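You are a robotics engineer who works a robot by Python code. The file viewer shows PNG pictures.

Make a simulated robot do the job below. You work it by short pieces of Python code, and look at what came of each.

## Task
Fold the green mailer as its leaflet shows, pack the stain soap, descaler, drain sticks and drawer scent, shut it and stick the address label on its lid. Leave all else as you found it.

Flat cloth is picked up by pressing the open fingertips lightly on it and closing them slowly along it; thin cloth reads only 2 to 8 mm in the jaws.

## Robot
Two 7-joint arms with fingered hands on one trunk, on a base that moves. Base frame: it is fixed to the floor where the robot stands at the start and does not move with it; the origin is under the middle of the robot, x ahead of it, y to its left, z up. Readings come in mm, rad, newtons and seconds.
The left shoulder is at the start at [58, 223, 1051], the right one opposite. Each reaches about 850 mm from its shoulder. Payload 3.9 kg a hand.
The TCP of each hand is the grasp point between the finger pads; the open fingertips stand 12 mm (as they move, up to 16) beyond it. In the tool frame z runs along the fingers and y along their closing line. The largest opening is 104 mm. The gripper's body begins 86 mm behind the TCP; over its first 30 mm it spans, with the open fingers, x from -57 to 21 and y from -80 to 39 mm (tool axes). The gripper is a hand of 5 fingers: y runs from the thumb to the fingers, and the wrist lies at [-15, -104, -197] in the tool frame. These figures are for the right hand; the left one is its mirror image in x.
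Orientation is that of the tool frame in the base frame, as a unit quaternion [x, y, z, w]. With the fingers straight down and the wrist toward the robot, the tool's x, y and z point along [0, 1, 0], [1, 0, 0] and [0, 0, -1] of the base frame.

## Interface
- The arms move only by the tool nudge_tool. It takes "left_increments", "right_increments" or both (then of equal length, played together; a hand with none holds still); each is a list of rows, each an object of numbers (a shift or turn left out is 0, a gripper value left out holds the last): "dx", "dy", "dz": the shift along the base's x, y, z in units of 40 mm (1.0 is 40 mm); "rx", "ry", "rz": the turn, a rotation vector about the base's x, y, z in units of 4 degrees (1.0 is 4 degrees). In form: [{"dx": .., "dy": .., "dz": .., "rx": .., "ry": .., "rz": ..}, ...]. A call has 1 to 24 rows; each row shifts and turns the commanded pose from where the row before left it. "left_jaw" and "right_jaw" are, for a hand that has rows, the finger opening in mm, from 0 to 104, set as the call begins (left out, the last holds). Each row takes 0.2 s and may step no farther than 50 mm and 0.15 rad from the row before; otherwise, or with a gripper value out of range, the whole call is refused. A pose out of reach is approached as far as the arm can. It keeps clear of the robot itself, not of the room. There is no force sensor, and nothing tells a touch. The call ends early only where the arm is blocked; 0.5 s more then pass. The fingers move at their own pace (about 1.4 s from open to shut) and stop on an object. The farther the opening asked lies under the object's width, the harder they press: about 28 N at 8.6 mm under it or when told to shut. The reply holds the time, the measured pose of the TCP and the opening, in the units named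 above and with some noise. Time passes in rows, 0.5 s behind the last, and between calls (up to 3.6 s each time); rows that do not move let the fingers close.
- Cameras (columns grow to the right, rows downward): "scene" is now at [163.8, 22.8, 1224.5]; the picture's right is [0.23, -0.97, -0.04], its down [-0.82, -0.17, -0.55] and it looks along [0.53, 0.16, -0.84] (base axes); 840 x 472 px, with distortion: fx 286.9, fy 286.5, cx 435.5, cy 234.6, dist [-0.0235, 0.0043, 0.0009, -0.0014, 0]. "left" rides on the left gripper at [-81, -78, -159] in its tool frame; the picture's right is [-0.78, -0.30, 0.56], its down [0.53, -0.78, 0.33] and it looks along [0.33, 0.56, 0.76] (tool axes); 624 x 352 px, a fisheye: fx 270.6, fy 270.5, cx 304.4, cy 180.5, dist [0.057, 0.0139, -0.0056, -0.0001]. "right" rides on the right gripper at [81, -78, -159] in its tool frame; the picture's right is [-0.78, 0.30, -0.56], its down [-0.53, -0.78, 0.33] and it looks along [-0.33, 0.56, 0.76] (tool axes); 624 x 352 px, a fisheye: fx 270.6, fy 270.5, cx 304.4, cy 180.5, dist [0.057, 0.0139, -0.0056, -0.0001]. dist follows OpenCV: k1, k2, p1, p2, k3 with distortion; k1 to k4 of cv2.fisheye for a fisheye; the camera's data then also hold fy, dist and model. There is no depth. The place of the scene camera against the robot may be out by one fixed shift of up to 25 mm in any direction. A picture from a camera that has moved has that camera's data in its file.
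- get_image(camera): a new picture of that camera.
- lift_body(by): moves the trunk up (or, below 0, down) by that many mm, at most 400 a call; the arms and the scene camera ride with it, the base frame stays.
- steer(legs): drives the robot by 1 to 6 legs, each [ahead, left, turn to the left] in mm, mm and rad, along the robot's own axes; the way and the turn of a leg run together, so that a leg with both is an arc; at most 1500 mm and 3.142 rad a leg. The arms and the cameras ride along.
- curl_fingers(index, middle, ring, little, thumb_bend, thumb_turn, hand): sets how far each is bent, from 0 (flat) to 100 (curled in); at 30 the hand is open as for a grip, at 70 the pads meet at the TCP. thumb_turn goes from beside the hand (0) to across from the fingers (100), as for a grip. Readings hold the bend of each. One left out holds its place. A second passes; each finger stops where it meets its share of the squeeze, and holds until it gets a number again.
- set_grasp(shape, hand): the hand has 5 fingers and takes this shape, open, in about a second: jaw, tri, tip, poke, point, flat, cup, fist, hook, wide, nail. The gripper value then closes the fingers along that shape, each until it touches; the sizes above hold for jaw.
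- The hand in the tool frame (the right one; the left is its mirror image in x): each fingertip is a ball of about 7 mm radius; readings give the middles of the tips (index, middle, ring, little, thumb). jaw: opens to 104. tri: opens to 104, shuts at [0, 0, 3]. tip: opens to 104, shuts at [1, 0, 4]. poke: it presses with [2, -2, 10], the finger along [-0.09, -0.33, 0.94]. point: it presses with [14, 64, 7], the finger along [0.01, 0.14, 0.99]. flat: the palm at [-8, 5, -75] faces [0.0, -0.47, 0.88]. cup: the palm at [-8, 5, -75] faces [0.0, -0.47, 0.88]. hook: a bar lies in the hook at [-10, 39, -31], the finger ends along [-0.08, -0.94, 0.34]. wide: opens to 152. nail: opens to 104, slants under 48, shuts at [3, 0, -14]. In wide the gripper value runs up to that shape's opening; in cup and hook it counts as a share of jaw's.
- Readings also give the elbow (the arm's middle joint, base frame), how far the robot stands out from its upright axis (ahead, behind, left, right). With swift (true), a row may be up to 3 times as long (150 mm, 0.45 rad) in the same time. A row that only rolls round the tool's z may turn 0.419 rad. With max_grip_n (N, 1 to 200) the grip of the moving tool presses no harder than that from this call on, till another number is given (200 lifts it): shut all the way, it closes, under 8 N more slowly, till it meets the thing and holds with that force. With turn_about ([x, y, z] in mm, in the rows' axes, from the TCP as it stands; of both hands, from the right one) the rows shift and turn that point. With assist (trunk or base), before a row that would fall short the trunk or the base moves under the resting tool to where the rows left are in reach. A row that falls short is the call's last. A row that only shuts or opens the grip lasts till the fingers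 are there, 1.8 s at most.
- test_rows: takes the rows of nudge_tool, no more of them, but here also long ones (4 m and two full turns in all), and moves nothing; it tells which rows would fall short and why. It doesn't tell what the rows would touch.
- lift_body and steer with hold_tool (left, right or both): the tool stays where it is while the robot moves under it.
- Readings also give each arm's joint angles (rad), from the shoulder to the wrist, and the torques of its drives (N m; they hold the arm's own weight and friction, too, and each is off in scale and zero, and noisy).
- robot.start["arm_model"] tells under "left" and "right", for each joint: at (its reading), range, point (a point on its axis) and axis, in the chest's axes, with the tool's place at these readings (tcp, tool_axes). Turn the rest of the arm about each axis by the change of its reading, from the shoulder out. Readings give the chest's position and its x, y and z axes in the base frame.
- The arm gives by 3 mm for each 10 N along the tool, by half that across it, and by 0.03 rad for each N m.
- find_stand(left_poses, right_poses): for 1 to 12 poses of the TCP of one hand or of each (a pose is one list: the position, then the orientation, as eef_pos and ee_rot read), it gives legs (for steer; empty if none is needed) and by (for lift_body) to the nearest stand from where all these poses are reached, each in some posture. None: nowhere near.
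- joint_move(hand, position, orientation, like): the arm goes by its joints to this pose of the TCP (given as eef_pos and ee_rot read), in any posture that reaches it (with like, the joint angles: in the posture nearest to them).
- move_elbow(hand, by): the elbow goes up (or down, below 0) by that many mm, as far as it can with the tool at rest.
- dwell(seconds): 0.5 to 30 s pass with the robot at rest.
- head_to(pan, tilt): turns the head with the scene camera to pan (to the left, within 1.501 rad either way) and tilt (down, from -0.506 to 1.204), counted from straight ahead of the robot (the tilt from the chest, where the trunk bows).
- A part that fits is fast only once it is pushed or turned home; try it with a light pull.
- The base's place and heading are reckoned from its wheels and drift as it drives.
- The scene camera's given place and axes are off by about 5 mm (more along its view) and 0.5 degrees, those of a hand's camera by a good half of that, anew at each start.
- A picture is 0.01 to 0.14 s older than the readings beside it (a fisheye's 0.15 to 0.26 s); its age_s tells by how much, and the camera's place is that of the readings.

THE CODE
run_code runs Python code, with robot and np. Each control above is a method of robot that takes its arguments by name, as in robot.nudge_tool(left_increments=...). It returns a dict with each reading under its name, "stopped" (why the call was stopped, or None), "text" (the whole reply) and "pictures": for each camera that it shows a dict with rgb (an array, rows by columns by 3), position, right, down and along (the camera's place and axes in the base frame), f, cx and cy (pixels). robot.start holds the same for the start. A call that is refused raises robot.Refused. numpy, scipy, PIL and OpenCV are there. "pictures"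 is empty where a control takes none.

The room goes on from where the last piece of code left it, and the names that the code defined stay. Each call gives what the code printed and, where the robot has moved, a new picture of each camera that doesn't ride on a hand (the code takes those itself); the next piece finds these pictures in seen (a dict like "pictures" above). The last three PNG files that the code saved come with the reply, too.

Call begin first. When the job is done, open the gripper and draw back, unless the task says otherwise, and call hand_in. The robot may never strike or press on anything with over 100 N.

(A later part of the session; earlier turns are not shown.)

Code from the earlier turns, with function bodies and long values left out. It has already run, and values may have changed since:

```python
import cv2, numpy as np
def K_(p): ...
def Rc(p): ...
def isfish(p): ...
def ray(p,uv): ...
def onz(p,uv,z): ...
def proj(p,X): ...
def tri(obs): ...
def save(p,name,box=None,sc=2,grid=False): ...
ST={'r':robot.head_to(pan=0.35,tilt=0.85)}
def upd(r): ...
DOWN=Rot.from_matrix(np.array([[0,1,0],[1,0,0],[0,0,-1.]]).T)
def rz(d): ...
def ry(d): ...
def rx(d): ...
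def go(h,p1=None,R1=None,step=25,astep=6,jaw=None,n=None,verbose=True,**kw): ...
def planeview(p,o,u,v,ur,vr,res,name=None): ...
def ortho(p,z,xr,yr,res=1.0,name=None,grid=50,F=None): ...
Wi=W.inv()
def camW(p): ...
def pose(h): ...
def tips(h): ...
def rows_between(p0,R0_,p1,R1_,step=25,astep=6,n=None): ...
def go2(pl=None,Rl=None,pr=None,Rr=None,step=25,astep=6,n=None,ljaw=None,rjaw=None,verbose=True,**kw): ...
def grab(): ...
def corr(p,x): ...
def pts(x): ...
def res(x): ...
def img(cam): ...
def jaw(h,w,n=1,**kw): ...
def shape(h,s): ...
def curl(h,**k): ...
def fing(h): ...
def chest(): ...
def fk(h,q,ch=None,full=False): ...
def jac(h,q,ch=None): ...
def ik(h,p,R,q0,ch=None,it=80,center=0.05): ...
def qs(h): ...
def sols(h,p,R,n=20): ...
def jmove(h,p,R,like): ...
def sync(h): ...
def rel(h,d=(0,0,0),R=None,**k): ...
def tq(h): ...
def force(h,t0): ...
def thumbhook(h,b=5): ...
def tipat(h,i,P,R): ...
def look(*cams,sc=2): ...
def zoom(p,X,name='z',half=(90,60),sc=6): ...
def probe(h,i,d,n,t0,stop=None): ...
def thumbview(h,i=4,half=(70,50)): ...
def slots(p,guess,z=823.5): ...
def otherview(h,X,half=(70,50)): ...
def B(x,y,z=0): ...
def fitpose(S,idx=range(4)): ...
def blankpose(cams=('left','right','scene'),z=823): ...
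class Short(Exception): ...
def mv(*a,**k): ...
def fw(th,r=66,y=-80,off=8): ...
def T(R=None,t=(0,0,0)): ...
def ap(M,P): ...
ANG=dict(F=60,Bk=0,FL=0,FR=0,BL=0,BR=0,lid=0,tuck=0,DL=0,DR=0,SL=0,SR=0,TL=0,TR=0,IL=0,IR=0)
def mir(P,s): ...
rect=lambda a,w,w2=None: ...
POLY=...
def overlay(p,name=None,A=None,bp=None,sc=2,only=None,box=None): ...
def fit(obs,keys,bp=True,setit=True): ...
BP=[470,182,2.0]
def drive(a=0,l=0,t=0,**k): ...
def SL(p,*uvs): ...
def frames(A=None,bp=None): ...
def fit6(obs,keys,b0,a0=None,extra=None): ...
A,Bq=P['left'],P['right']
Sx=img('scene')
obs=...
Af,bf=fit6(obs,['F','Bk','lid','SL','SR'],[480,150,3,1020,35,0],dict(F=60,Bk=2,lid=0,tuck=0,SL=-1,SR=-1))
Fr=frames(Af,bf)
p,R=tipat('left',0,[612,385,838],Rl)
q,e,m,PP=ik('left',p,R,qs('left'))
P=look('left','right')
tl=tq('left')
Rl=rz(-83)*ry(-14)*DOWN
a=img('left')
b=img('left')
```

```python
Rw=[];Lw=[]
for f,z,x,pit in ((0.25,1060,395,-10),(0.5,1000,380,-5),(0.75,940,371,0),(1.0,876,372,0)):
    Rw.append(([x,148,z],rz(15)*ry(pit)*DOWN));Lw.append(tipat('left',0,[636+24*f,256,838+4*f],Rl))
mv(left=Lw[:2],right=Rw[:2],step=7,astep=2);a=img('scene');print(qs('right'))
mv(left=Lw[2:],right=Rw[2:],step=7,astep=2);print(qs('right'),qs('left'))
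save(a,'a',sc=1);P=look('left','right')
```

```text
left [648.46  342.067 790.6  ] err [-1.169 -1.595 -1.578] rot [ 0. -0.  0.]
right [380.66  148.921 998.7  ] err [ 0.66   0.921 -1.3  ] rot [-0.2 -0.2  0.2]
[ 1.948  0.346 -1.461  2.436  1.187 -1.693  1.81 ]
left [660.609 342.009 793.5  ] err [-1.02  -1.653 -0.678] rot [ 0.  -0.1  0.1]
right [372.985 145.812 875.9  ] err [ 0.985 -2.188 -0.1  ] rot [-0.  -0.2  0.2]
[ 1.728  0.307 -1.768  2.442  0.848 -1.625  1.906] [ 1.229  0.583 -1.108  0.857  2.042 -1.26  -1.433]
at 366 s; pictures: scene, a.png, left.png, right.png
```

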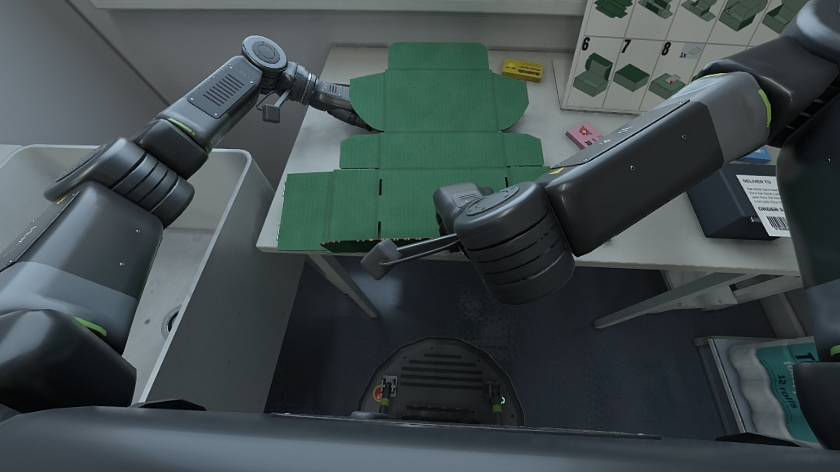

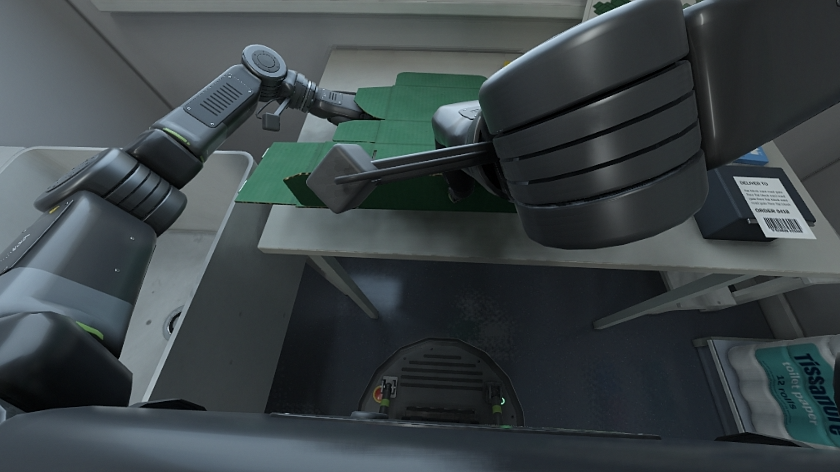

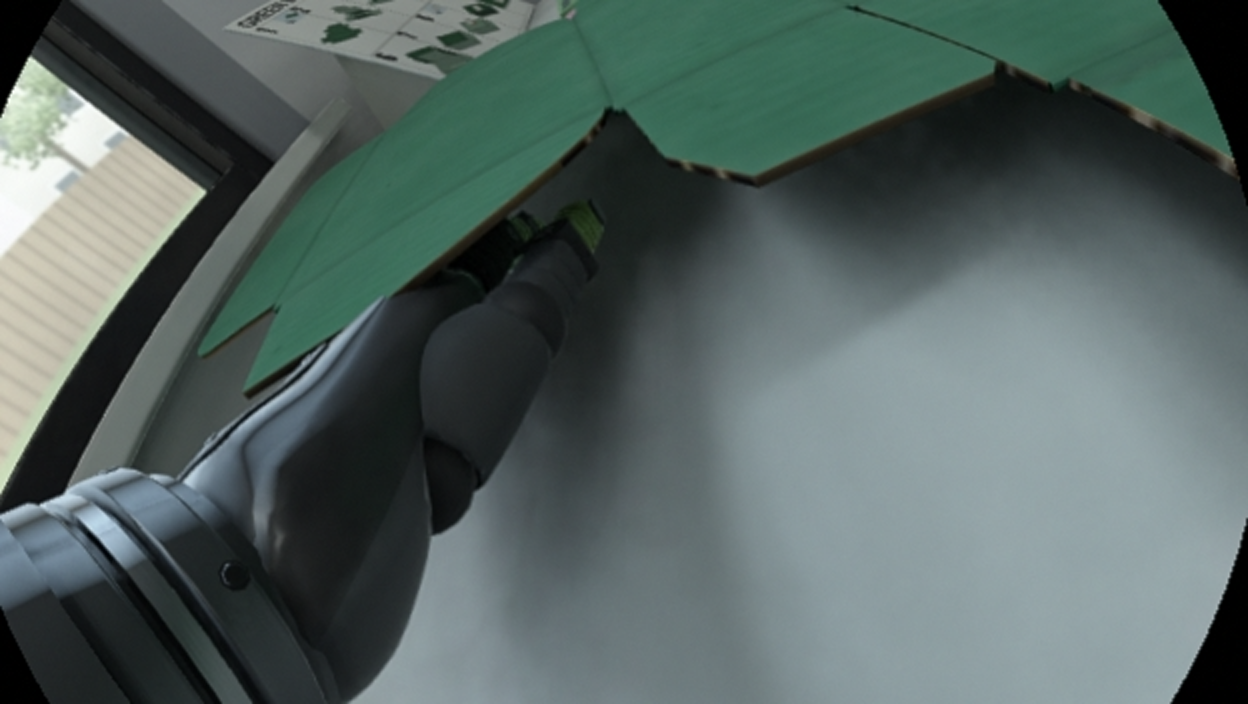

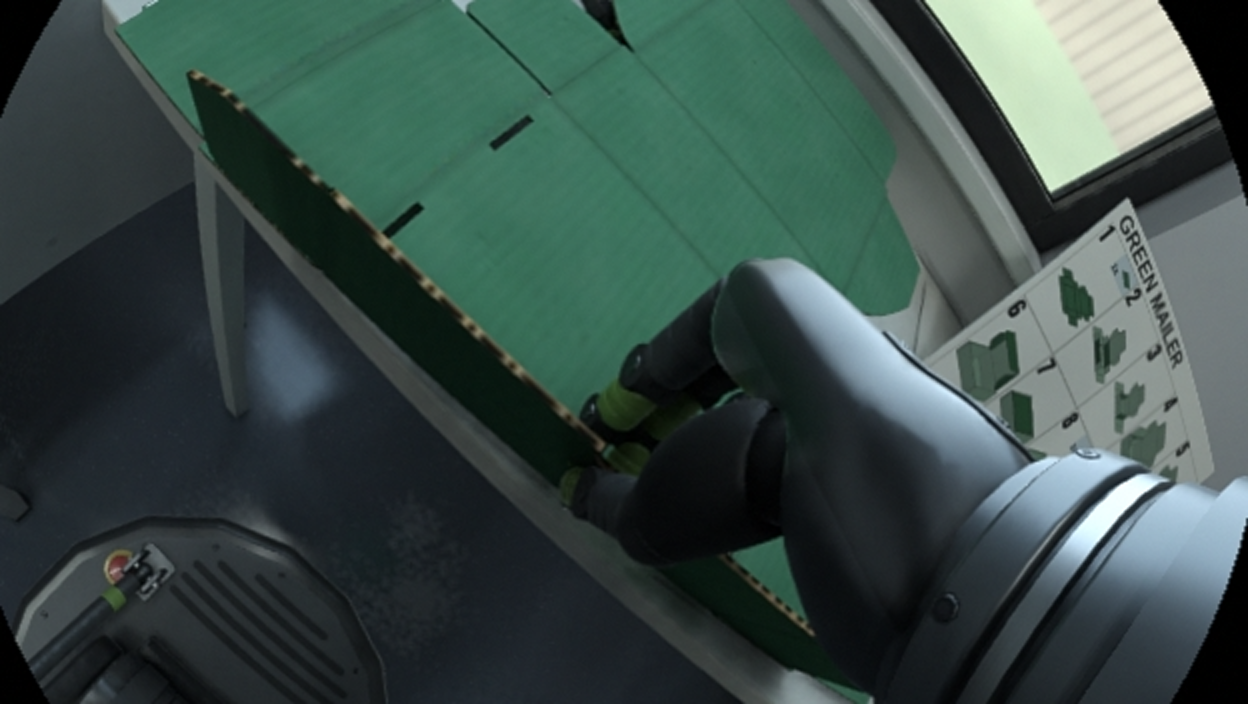

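```python
jaw('right',36,n=5)
rel('right',(0,0,80),step=12)
mv(right=([440,140,960],rz(68)*DOWN))
shape('right','tri');jaw('right',90,n=4);fing('right')
P=look('left','right')
```

```text
right [370.983 146.454 955.9  ] err [-1.017 -1.546 -0.1  ] rot [-0.1 -0.1  0.5]
right [438.593 139.111 958.   ] err [-1.407 -0.889 -2.   ] rot [ 0.4 -0.2  0.4]
tri 89.2 [36.0, 35.0, 95.0, 96.0, 36.0, 98.0] [[9.0, 52.6, 4.4], [-9.1, 51.5, 4.3], [-25.0, -7.3, -55.1], [-37.0, -7.8, -61.9], [-0.2, -52.5, 3.1]]
at 375 s; pictures: scene, left.png, right.png
```

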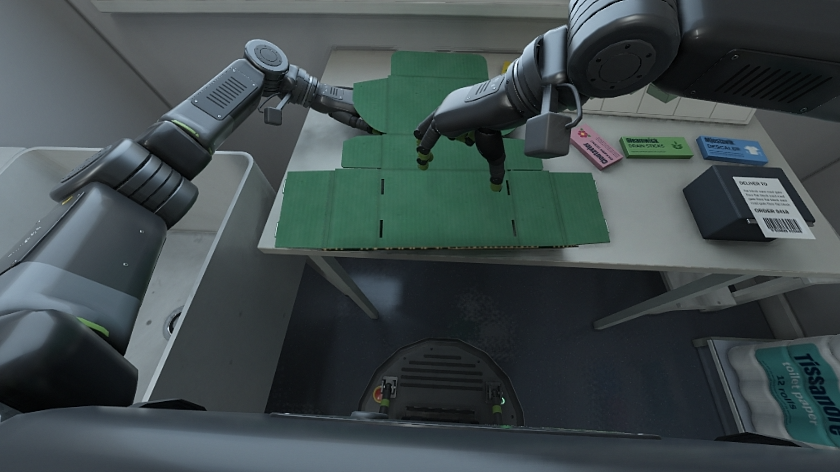

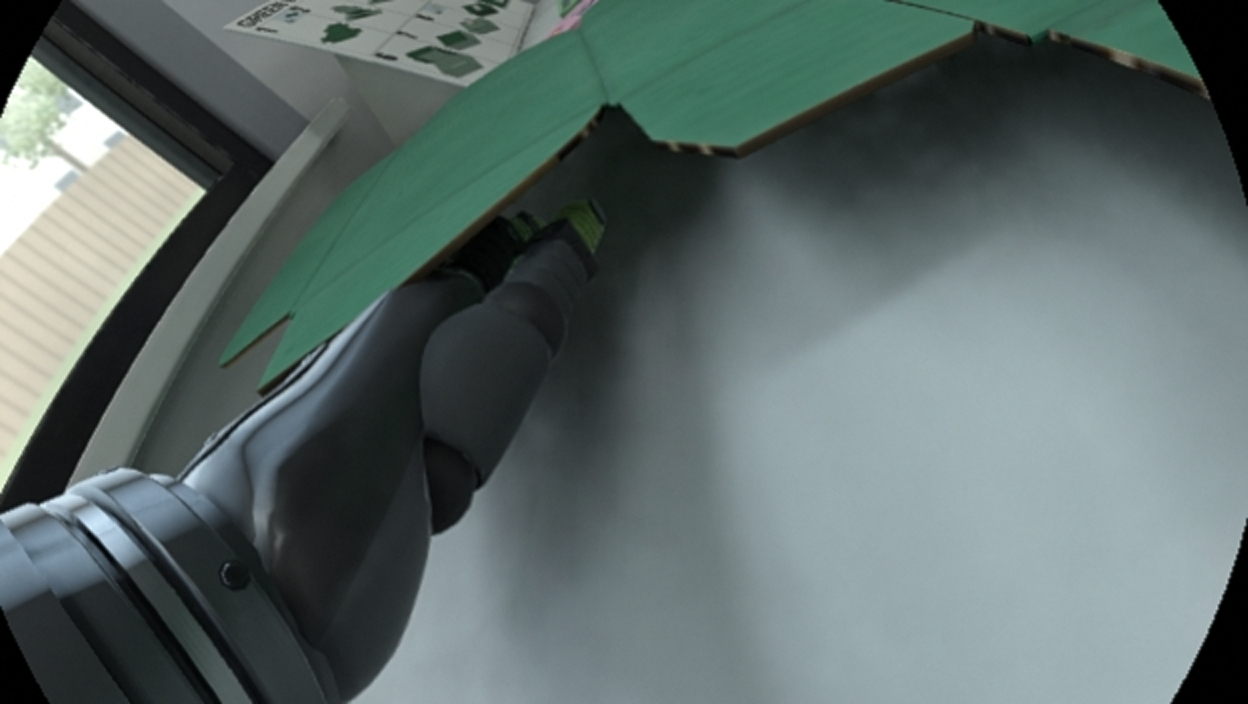

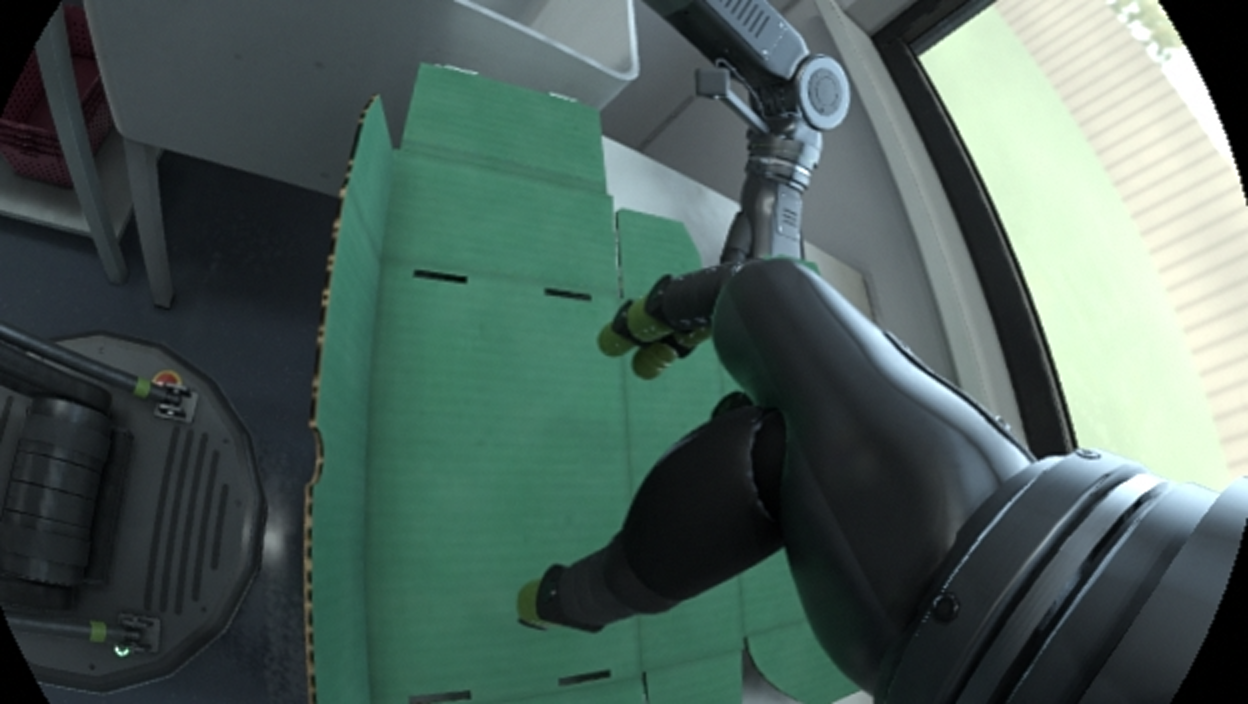

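```python
A,Bq=P['left'],P['right'];Sx=img('scene')
obs=SL(Bq,(284,147),(220,138),(292,339),(220.5,348.5))+SL(Sx,(383,186),(381,228),(507,186),(513,229))+[(Bq,(157,214),'F',(77,-11)),(Bq,(188,47.5),'FL',(72,60)),(A,(302,52),'lid',(0,110)),(A,(130,195),'DL',(68,-119)),(Sx,(392,60),'tuck',(60,103))]
Af,bf=fit6(obs,['F','Bk','lid'],[450,150,3,845,-13,0],dict(F=80,Bk=0,lid=0,tuck=0))
Fr=frames(Af,bf);print(ap(Fr['base'],POLY['base']),ap(Fr['DL'],POLY['DL']))
```

```text
{'F': 72.1, 'Bk': -1.8, 'lid': 4.4} [453.7 152.2   5.1 843.1  -7.2   5.6] res [1.1 1.3 1.7 1.9 1.4 1.3 0.9 1.9 0.8 0.6 3.  2.6 6.3]
[[390.253  26.145 821.822]
 [541.456  39.673 840.891]
 [517.148 278.295 864.342]
 [365.945 264.766 845.273]] [[596.519 275.146 870.749]
 [599.715 292.395 873.247]
 [608.804 310.145 876.758]
 [625.85  327.573 881.522]
 [652.516 347.816 888.169]
 [705.55  352.323 897.283]
 [735.979 286.997 894.717]]
at 375 s; pictures: none, as the robot has not moved
```

```python
Rr=rz(75)*DOWN
mv(right=([452,155,870],Rr),step=15);mv(right=([452,155,840],Rr),step=5);t0=tq('right')
probe('right',0,(0,0,-2.5),9,t0,11);print(tips('right'))
P=look('left','right')
```

```text
right [452.928 154.036 866.4  ] err [ 0.928 -0.964 -3.6  ] rot [0.1 0.1 0. ]
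right [453.582 154.645 839.9  ] err [ 1.582 -0.355 -0.1  ] rot [ 0.4 -0.2  0.1]
cmd [452.  155.  837.5] err [ 0.7 -0.4  0.7] tip [457.6 207.8 834.2] [9.0, 52.6, 4.4] F [-0.5 -0.8  1.2]
cmd [452. 155. 835.] err [ 0.8 -0.1 -0.1] tip [457.7 208.1 831.1] [9.0, 52.6, 4.4] F [-0.9 -0.   1.6]
cmd [452.  155.  832.5] err [ 2.2 -1.2  1.2] tip [459.1 207.  830. ] [9.0, 52.6, 4.4] F [-1.4 -1.7  3.8]
cmd [452. 155. 830.] err [0.6 0.8 3.6] tip [457.2 209.  830.1] [9.0, 52.6, 4.4] F [-1.4 -1.3  7.8]
cmd [452.  155.  827.5] err [0.8 0.3 6.5] tip [457.4 208.5 830.6] [9.0, 52.6, 4.4] F [-1.5 -0.7 11.2]
[[457.39  208.512 830.595]
 [474.417 202.089 830.948]
 [474.548 140.906 889.07 ]
 [485.964 137.264 895.918]
 [439.132 103.921 829.948]]
at 382 s; pictures: scene, left.png, right.png
```

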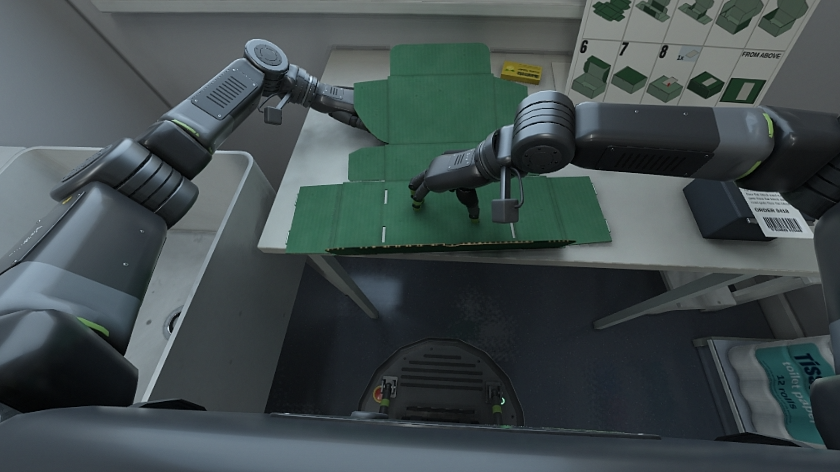

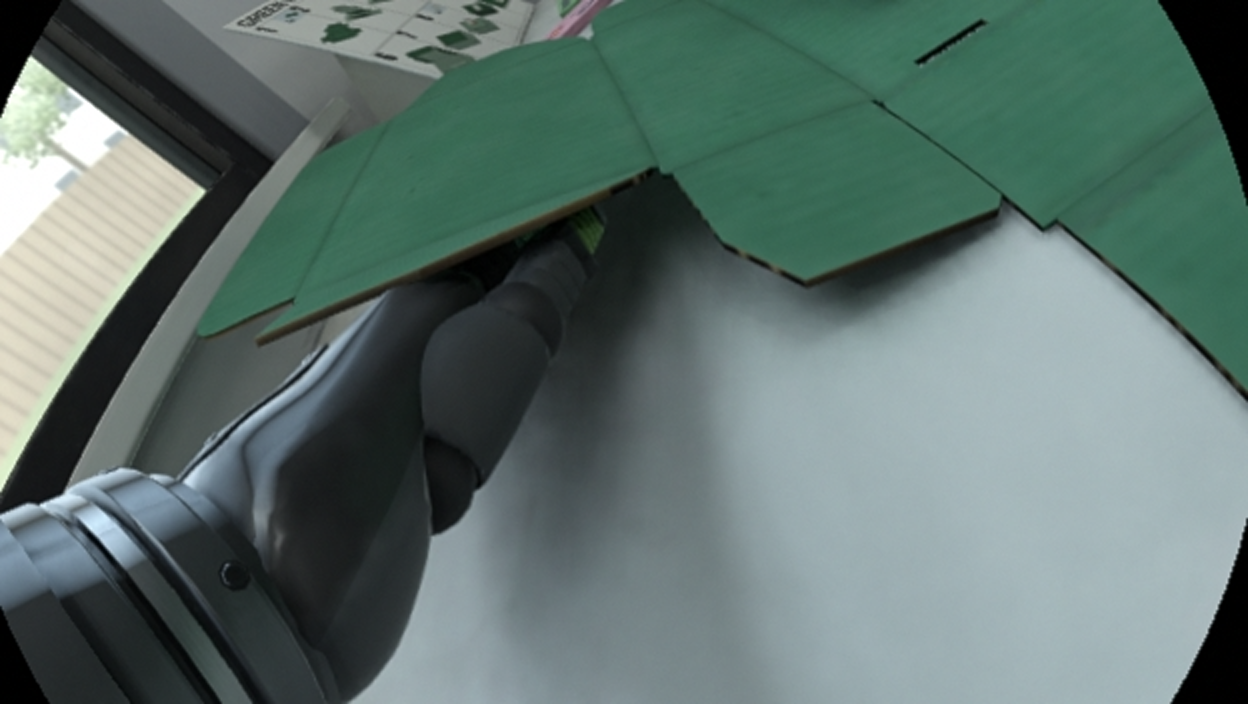

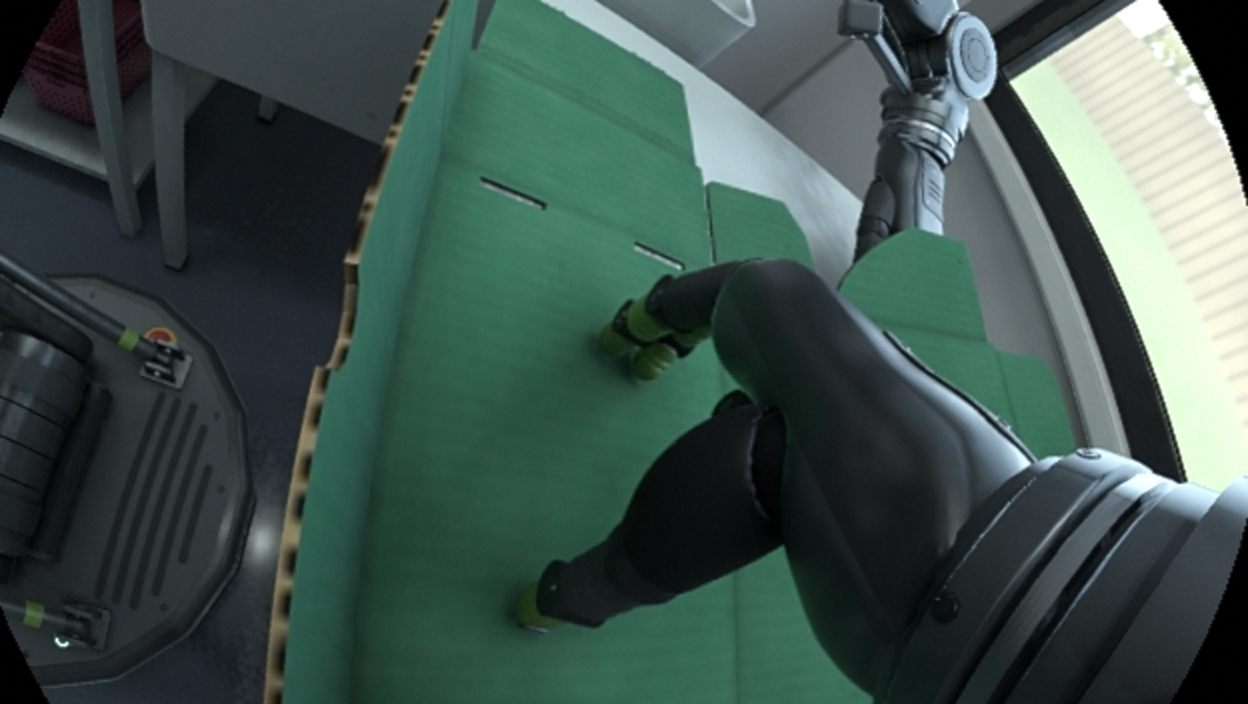

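```python
A,Bq=P['left'],P['right'];Sx=img('scene')
BP[:]=[454,150,5];ANG.update(F=72,Bk=15,lid=5,DL=20)
fit(SL(Bq,(329.5,127.5),(256.5,96.5))+SL(Sx,(386,197),(384,234),None,(513,231))+[(A,(475.5,21),'base',(40.6,114)),(Bq,(179,132.5),'F',(77,-11)),(A,(328,84),'lid',(0,110)),(A,(129,170.5),'DL',(68,-119)),(A,(146,149.5),'lid',(150,110)),(Bq,(481,120),'DL',(68,-119)),(Bq,(494,171),'lid',(150,110))],['F','Bk','lid','DL'])
def loc(P): return rz(-BP[2]).apply(np.array(P)-[BP[0],BP[1],822])
print(loc(tips('left')))
def bw(th,r,y,off=8):
    t=np.radians(th);return B(76.5+r*np.cos(t)+off*np.sin(t),y,1+r*np.sin(t)-off*np.cos(t))
```

```text
{'F': 72.8, 'Bk': 12.8, 'lid': 9.6, 'DL': 21.1} [454.3 153.    5.4] res 5.1
[[213.281  79.798  19.297]
 [236.442  70.95   14.657]
 [257.955  81.361  16.76 ]
 [278.563 105.958  23.369]
 [185.205 124.261  30.095]]
at 382 s; pictures: none, as the robot has not moved
```

```python
Rl=rz(-84)*ry(-12)*DOWN;tl=tq('left')
mv(left=[tipat('left',4,bw(th,115,y),Rl) for th,y in ((25,120),(35,114),(45,108),(55,102))],step=6);print(force('left',tl),force('right',t0))
P=look('left','right')
```

```text
left [625.076 317.5   853.6  ] err [-1.787 -0.088 -0.826] rot [-0.   0.   0.2]
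[-0.898  0.563  1.198] [-2.596 -3.021 12.315]
at 385 s; pictures: scene, left.png, right.png
```

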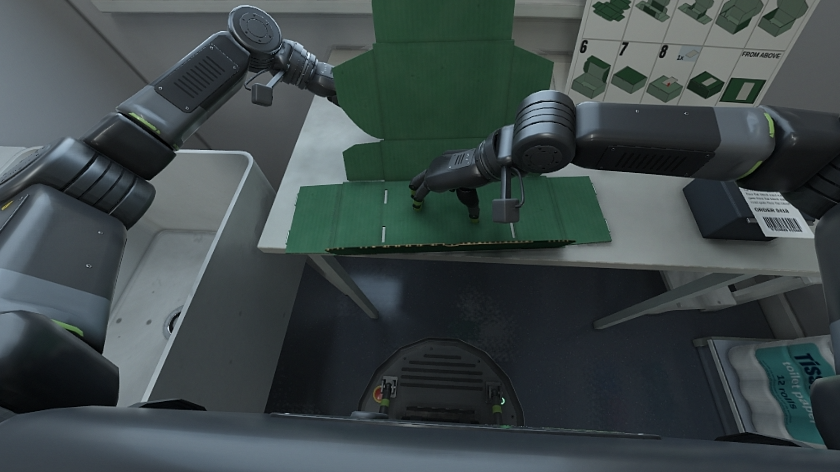

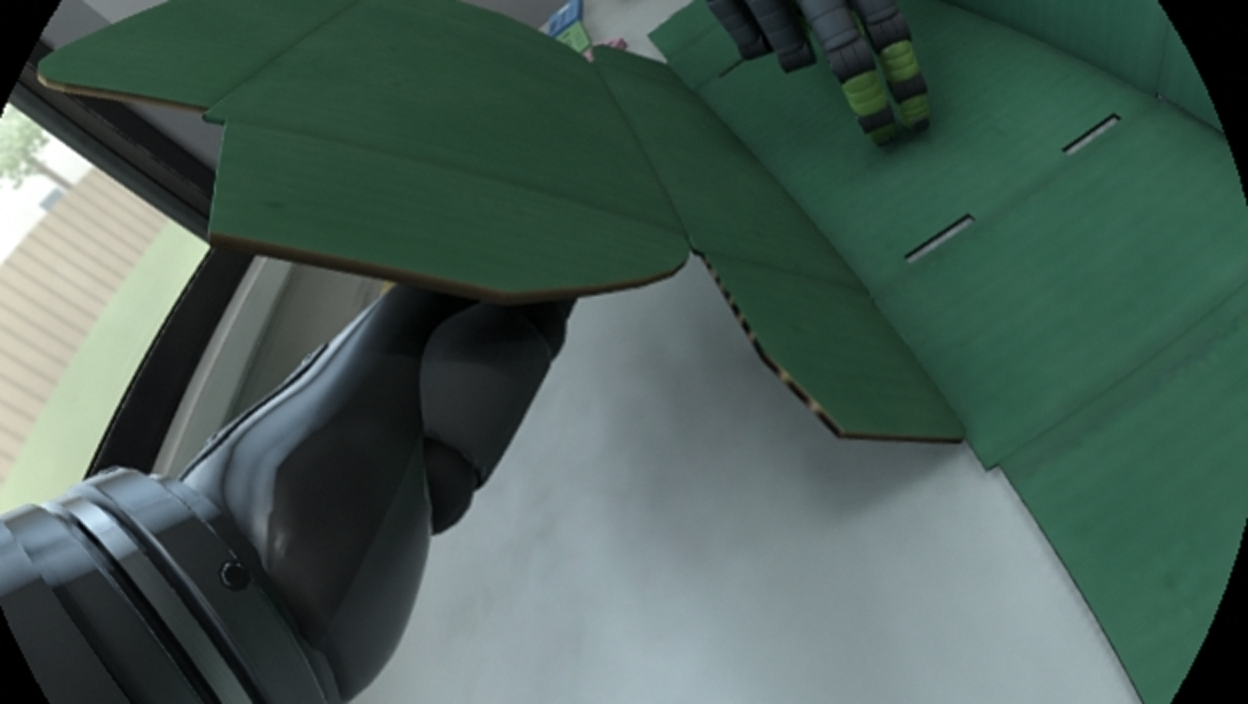

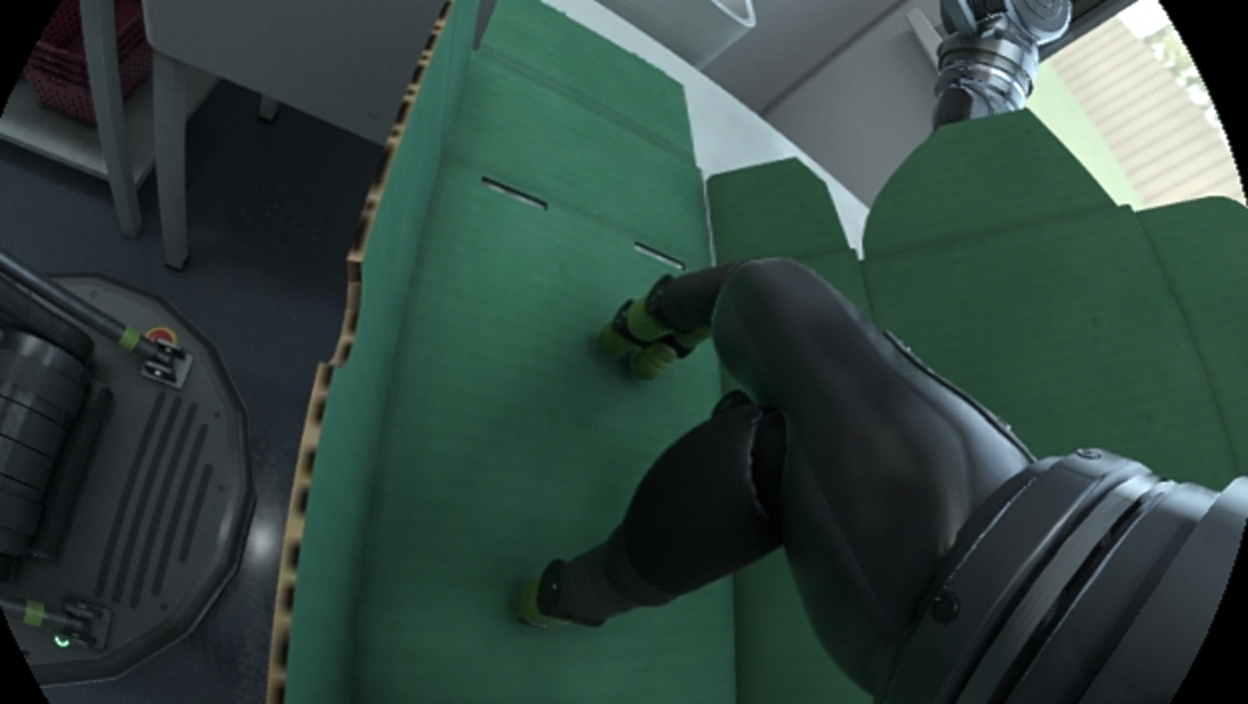

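```python
mv(left=[tipat('left',4,bw(th,r,y),Rl) for th,r,y in ((65,110,100),(75,105,98),(85,102,96),(93,100,96))],step=6);print(force('left',tl),force('right',t0))
A=img('left');overlay(A,'a',dict(Bk=90,lid=10,DL=0))
mv(left=[tipat('left',4,bw(th,r,y),Rl) for th,r,y in ((80,100,96),(65,100,96),(50,100,96))],step=8)
A2=img('left');overlay(A2,'b',dict(Bk=55,lid=0,DL=0))
```

```text
left [557.111 304.478 865.1  ] err [-0.864 -0.588  0.007] rot [-0.1  0.1  0.1]
[-2.048  0.806  5.836] [-1.631 -1.293 10.825]
left [622.201 312.383 834.7  ] err [-1.871 -0.455 -1.143] rot [-0.1  0.1  0.1]
at 392 s; pictures: scene, a.png, b.png
```

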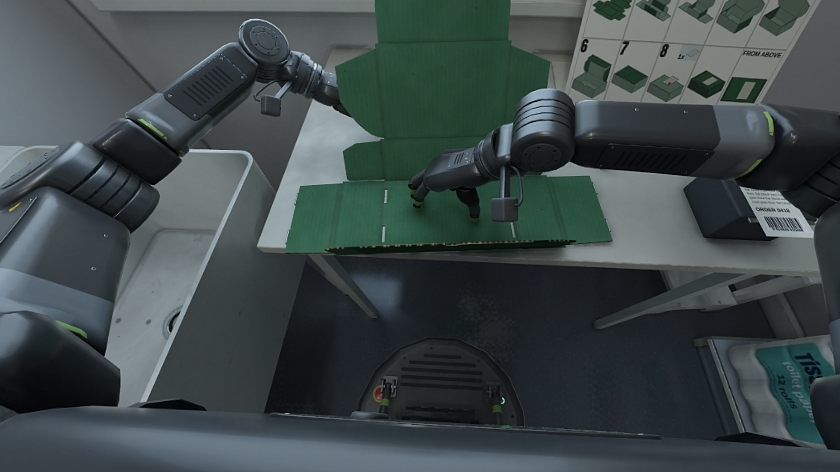

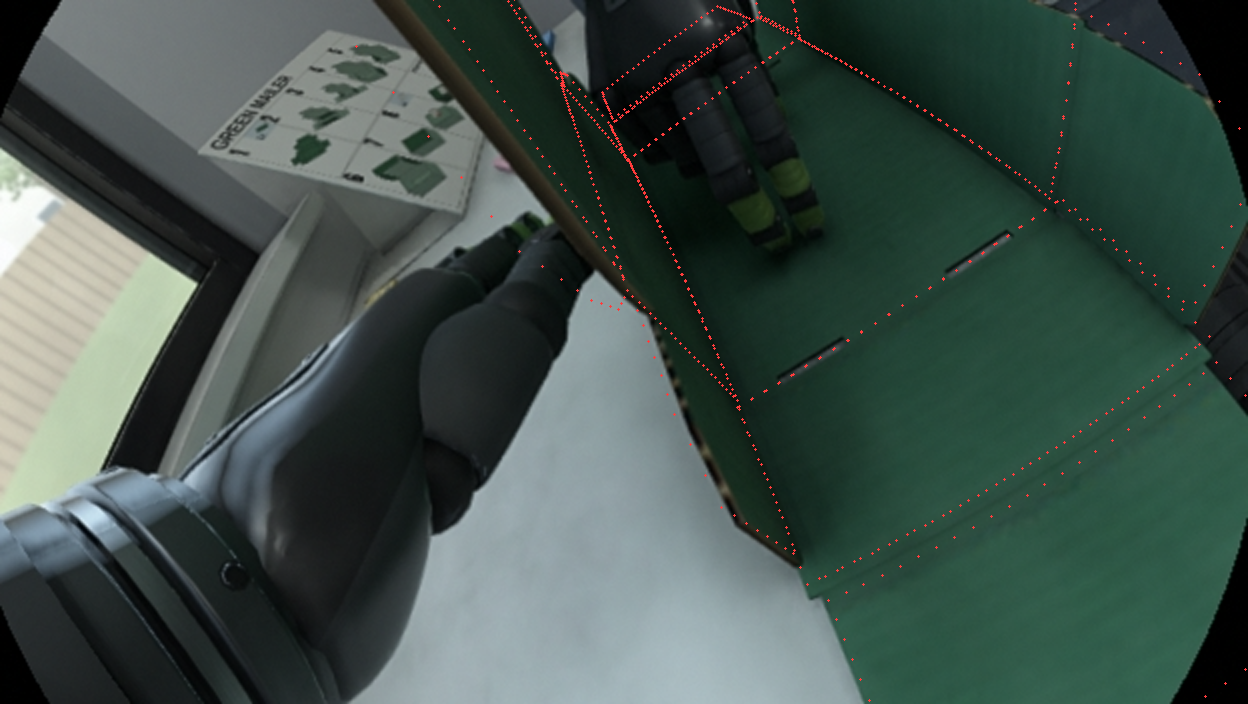

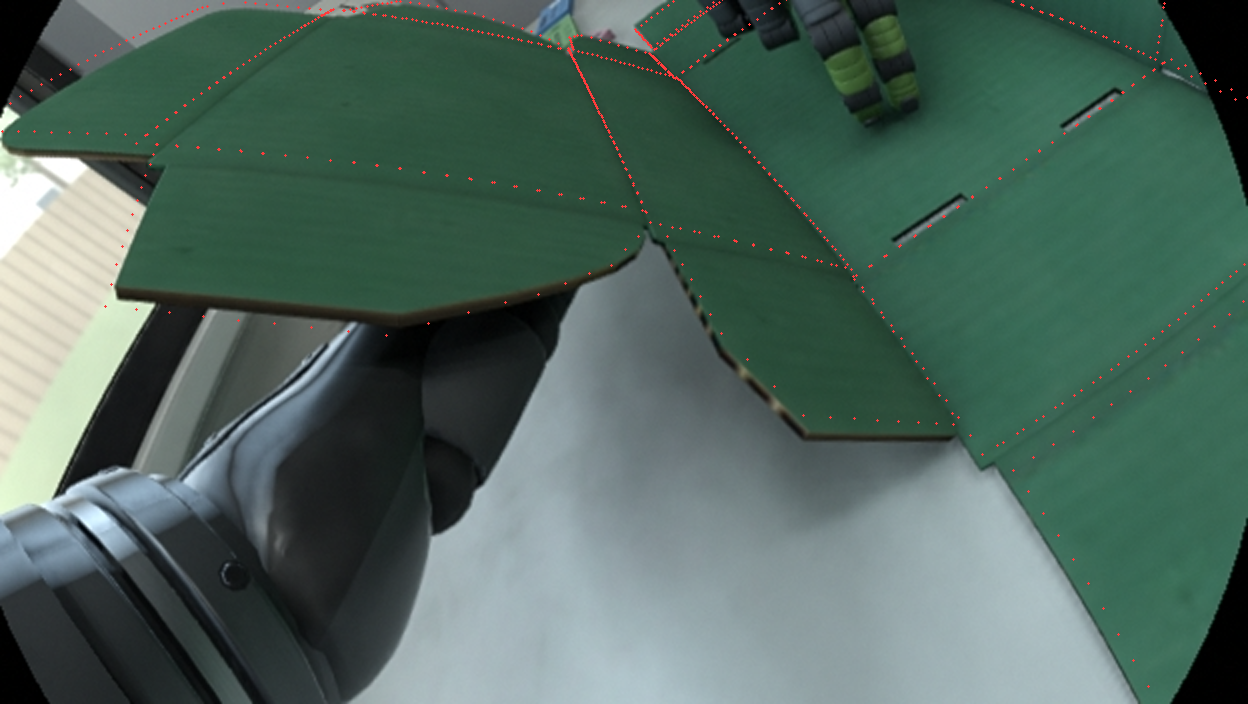

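```python
mv(left=tipat('left',4,bw(54,100,96),Rl))
rel('right',(0,0,15),step=5);rel('right',(-15,-80,60))
shape('right','flat');shape('right','flat');shape('right','flat');fing('right')
Rr=rz(90)*ry(-9)*DOWN
mv(right=tipat('right',1,B(-2,-58,60),Rr));mv(right=tipat('right',1,B(-2,-58,12),Rr),step=10);t0=tq('right')
print(loc(tips('right')))
probe('right',1,(0,0,-3),9,t0,10);print(loc(tips('right')))
P=look('left','right')
```

```text
left [622.027 311.06  841.   ] err [-0.429 -0.349 -0.165] rot [-0.1  0.   0.1]
right [451.466 152.981 841.2  ] err [-0.534 -2.019 -1.3  ] rot [0.  0.1 0.1]
right [437.673  74.117 902.3  ] err [ 0.673 -0.883 -0.2  ] rot [0.  0.1 0.1]
flat 0.0 [2.0, 0.0, 0.0, 0.0, 70.0, 0.0] [[11.0, 93.1, -19.4], [-10.9, 106.3, -18.8], [-32.4, 97.8, -23.7], [-54.6, 75.7, -36.1], [39.2, 57.3, -46.5]]
right [445.325  -6.786 845.   ] err [-1.558  0.236 -1.802] rot [0.2 0.1 0.2]
right [446.322  -8.974 795.7  ] err [-0.561 -1.952 -3.102] rot [0.2 0.1 0.2]
[[ -26.07   -71.372    9.145]
 [  -3.041  -59.964    9.277]
 [  17.542  -71.05    12.727]
 [  37.504  -96.767   21.4  ]
 [ -57.699 -108.013   28.825]]
cmd [446.883  -7.022 795.802] err [-0.  -1.6 -2.4] tip [457.4  93.2 829.4] [-10.9, 106.3, -18.8] F [-0.1 -0.1  0.7]
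cmd [446.883  -7.022 792.802] err [ 0.3 -0.6 -1.8] tip [457.1  95.1 828.6] [-10.6, 107.4, -20.0] F [0.1 0.4 1.8]
cmd [446.883  -7.022 789.802] err [ 0.6 -0.5  0.1] tip [458.2  94.8 828.9] [-10.9, 107.4, -21.0] F [ 0.1 -0.2  3. ]
cmd [446.883  -7.022 786.802] err [ 1.2 -0.1  0.7] tip [457.8  95.6 826.8] [-10.0, 108.1, -20.2] F [ 0.3 -0.   6.1]
cmd [446.883  -7.022 783.802] err [0.6 0.5 2.2] tip [457.1  95.7 826.6] [-10.0, 108.1, -20.2] F [0.5 0.3 8.4]
cmd [446.883  -7.022 780.802] err [0.  0.8 4. ] tip [457.7  95.4 828.2] [-11.2, 108.2, -22.0] F [-0.1  0.4 11.7]
[[ -26.872  -68.058    7.555]
 [  -2.086  -57.636    6.161]
 [  18.149  -69.966    7.267]
 [  37.849  -96.177   13.805]
 [ -57.463 -107.494   19.532]]
at 406 s; pictures: scene, left.png, right.png
```

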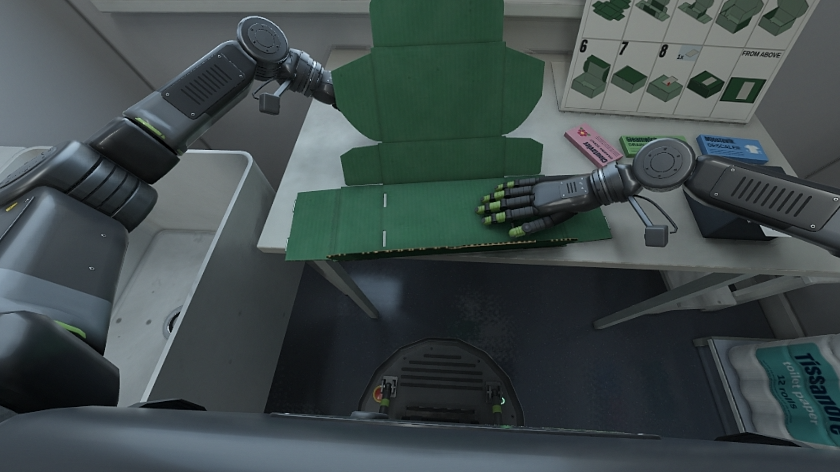

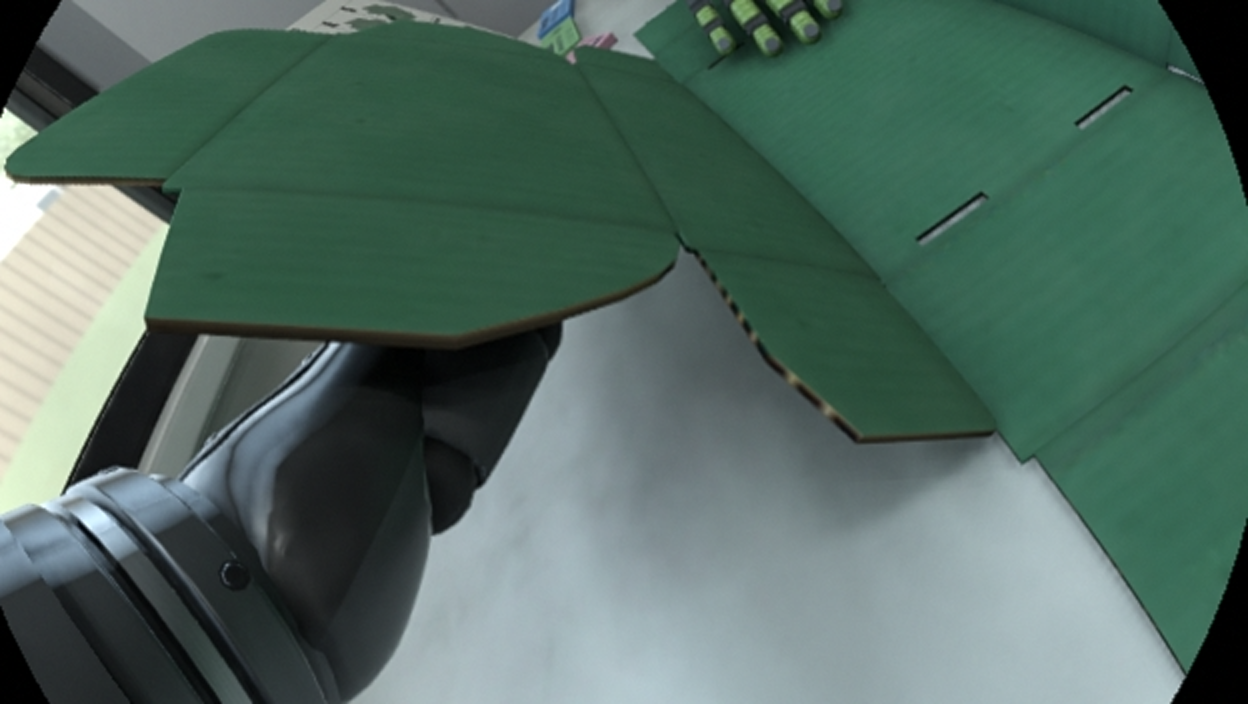

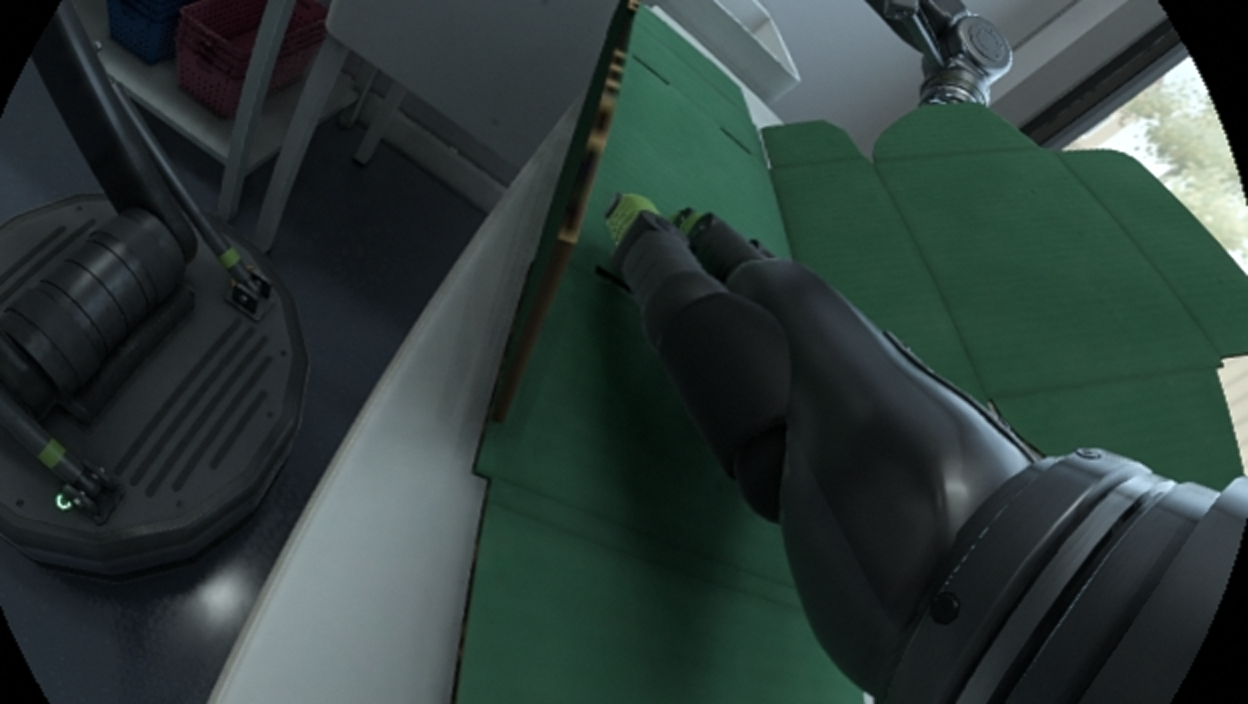

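```python
A,Bq=P['left'],P['right'];Sx=img('scene');ANG.update(Bk=52,lid=0,DL=0)
fit(SL(A,(476,109),(552,53.5))+SL(Sx,(385,201),(384,238))+[(A,(340,120),'lid',(0,110)),(A,(73,163),'DL',(68,-119)),(A,(81,93),'lid',(150,110)),(Sx,(505,45),'lid',(150,-110)),(Sx,(503,135),'lid',(0,-110)),(Sx,(611,237),'IR',(75,-70.5)),(Sx,(286,261),'IL',(75,70.5))],['Bk','lid','DL'])
Rl=rz(-84)*ry(-10)*DOWN
mv(left=[tipat('left',4,bw(th,r,y),Rl) for th,r,y in ((65,95,94),(80,90,92),(95,86,90),(108,85,90),(120,85,90))],step=6);print(force('left',tl),force('right',t0))
P={c:img(c) for c in ('left','right')}
for c in P: overlay(P[c],c,dict(Bk=120,lid=5,DL=0))
```

```text
{'Bk': 47.6, 'lid': 5.7, 'DL': 7.3} [447.5 151.8   6.8] res 4.6
left [511.799 298.359 844.3  ] err [-0.775  0.246  0.3  ] rot [0.3 0.5 0.3]
[-1.408  1.105  7.09 ] [-0.261  2.776 12.948]
at 410 s; pictures: scene, left.png, right.png
```

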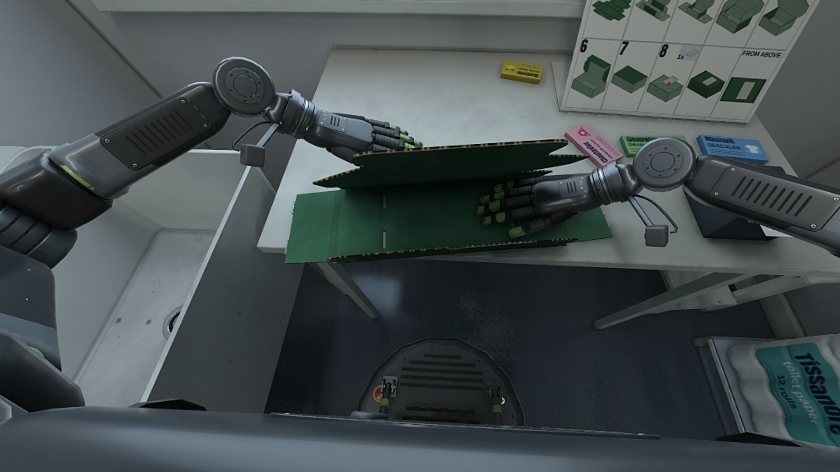

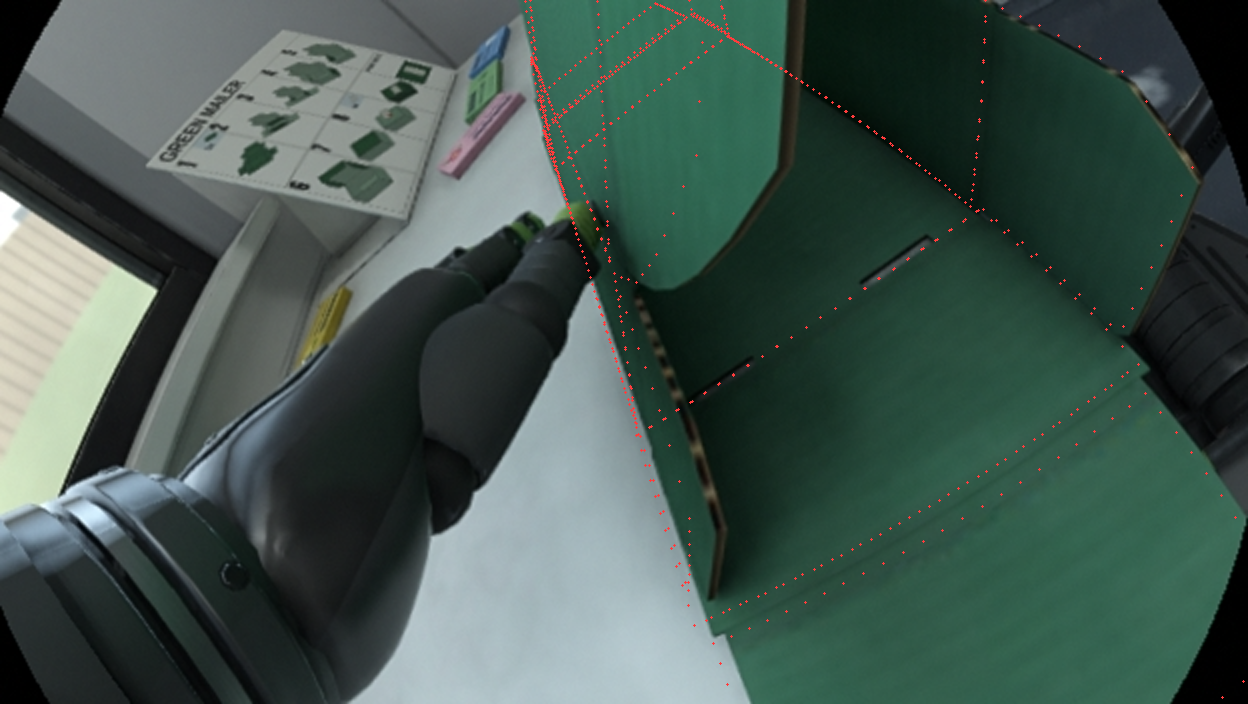

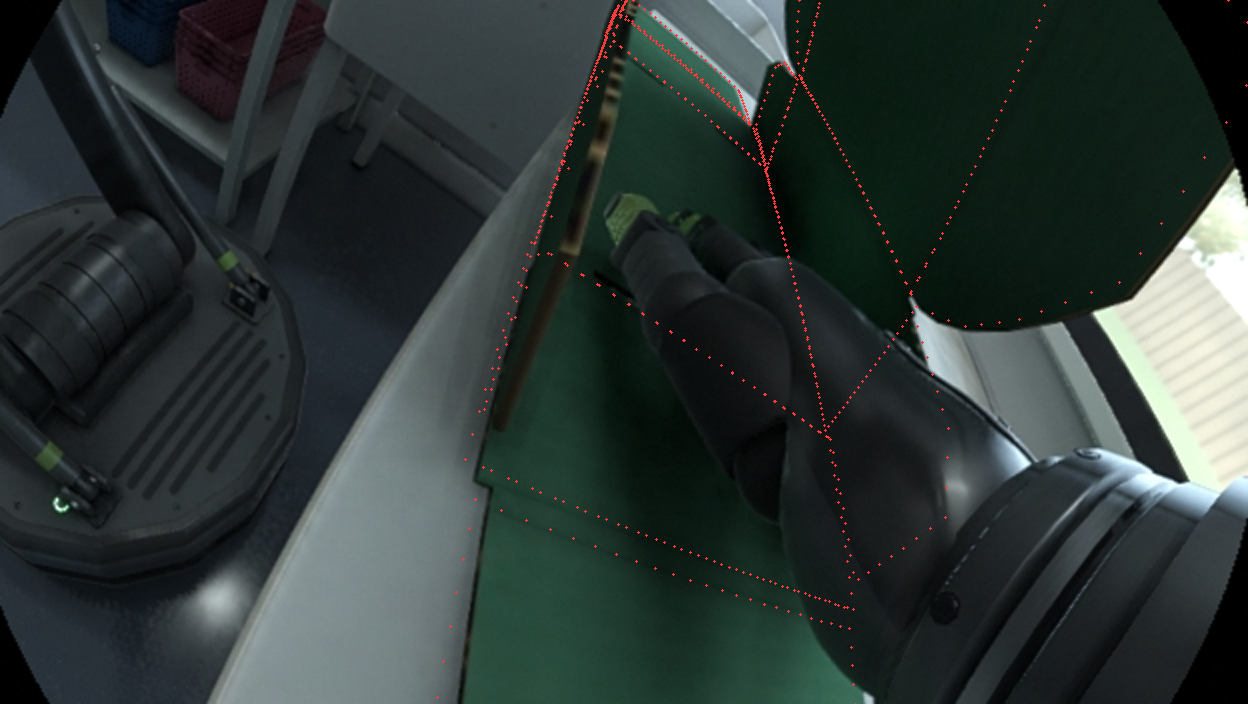

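```python
mv(left=[tipat('left',4,bw(th,85,90),Rl) for th in (126,132)],step=5);print(force('left',tl),force('right',t0))
a=img('right');overlay(a,'a',dict(Bk=133,lid=5,DL=0))
mv(left=[tipat('left',4,bw(th,85,90),Rl) for th in (120,105,90,74)],step=8);upd(robot.dwell(seconds=2))
P={c:img(c) for c in ('left','right')}
for c in P: overlay(P[c],c,dict(Bk=90,lid=3,DL=3))
```

```text
left [495.977 295.733 836.1  ] err [-1.345 -0.56   1.192] rot [0.1 0.7 0.1]
[-1.298  2.619  9.45 ] [-0.509  2.862 12.951]
left [577.711 303.608 846.1  ] err [-1.294 -2.316  1.41 ] rot [ 0.1 -0.   0.1]
at 417 s; pictures: scene, a.png, left.png, right.png
```

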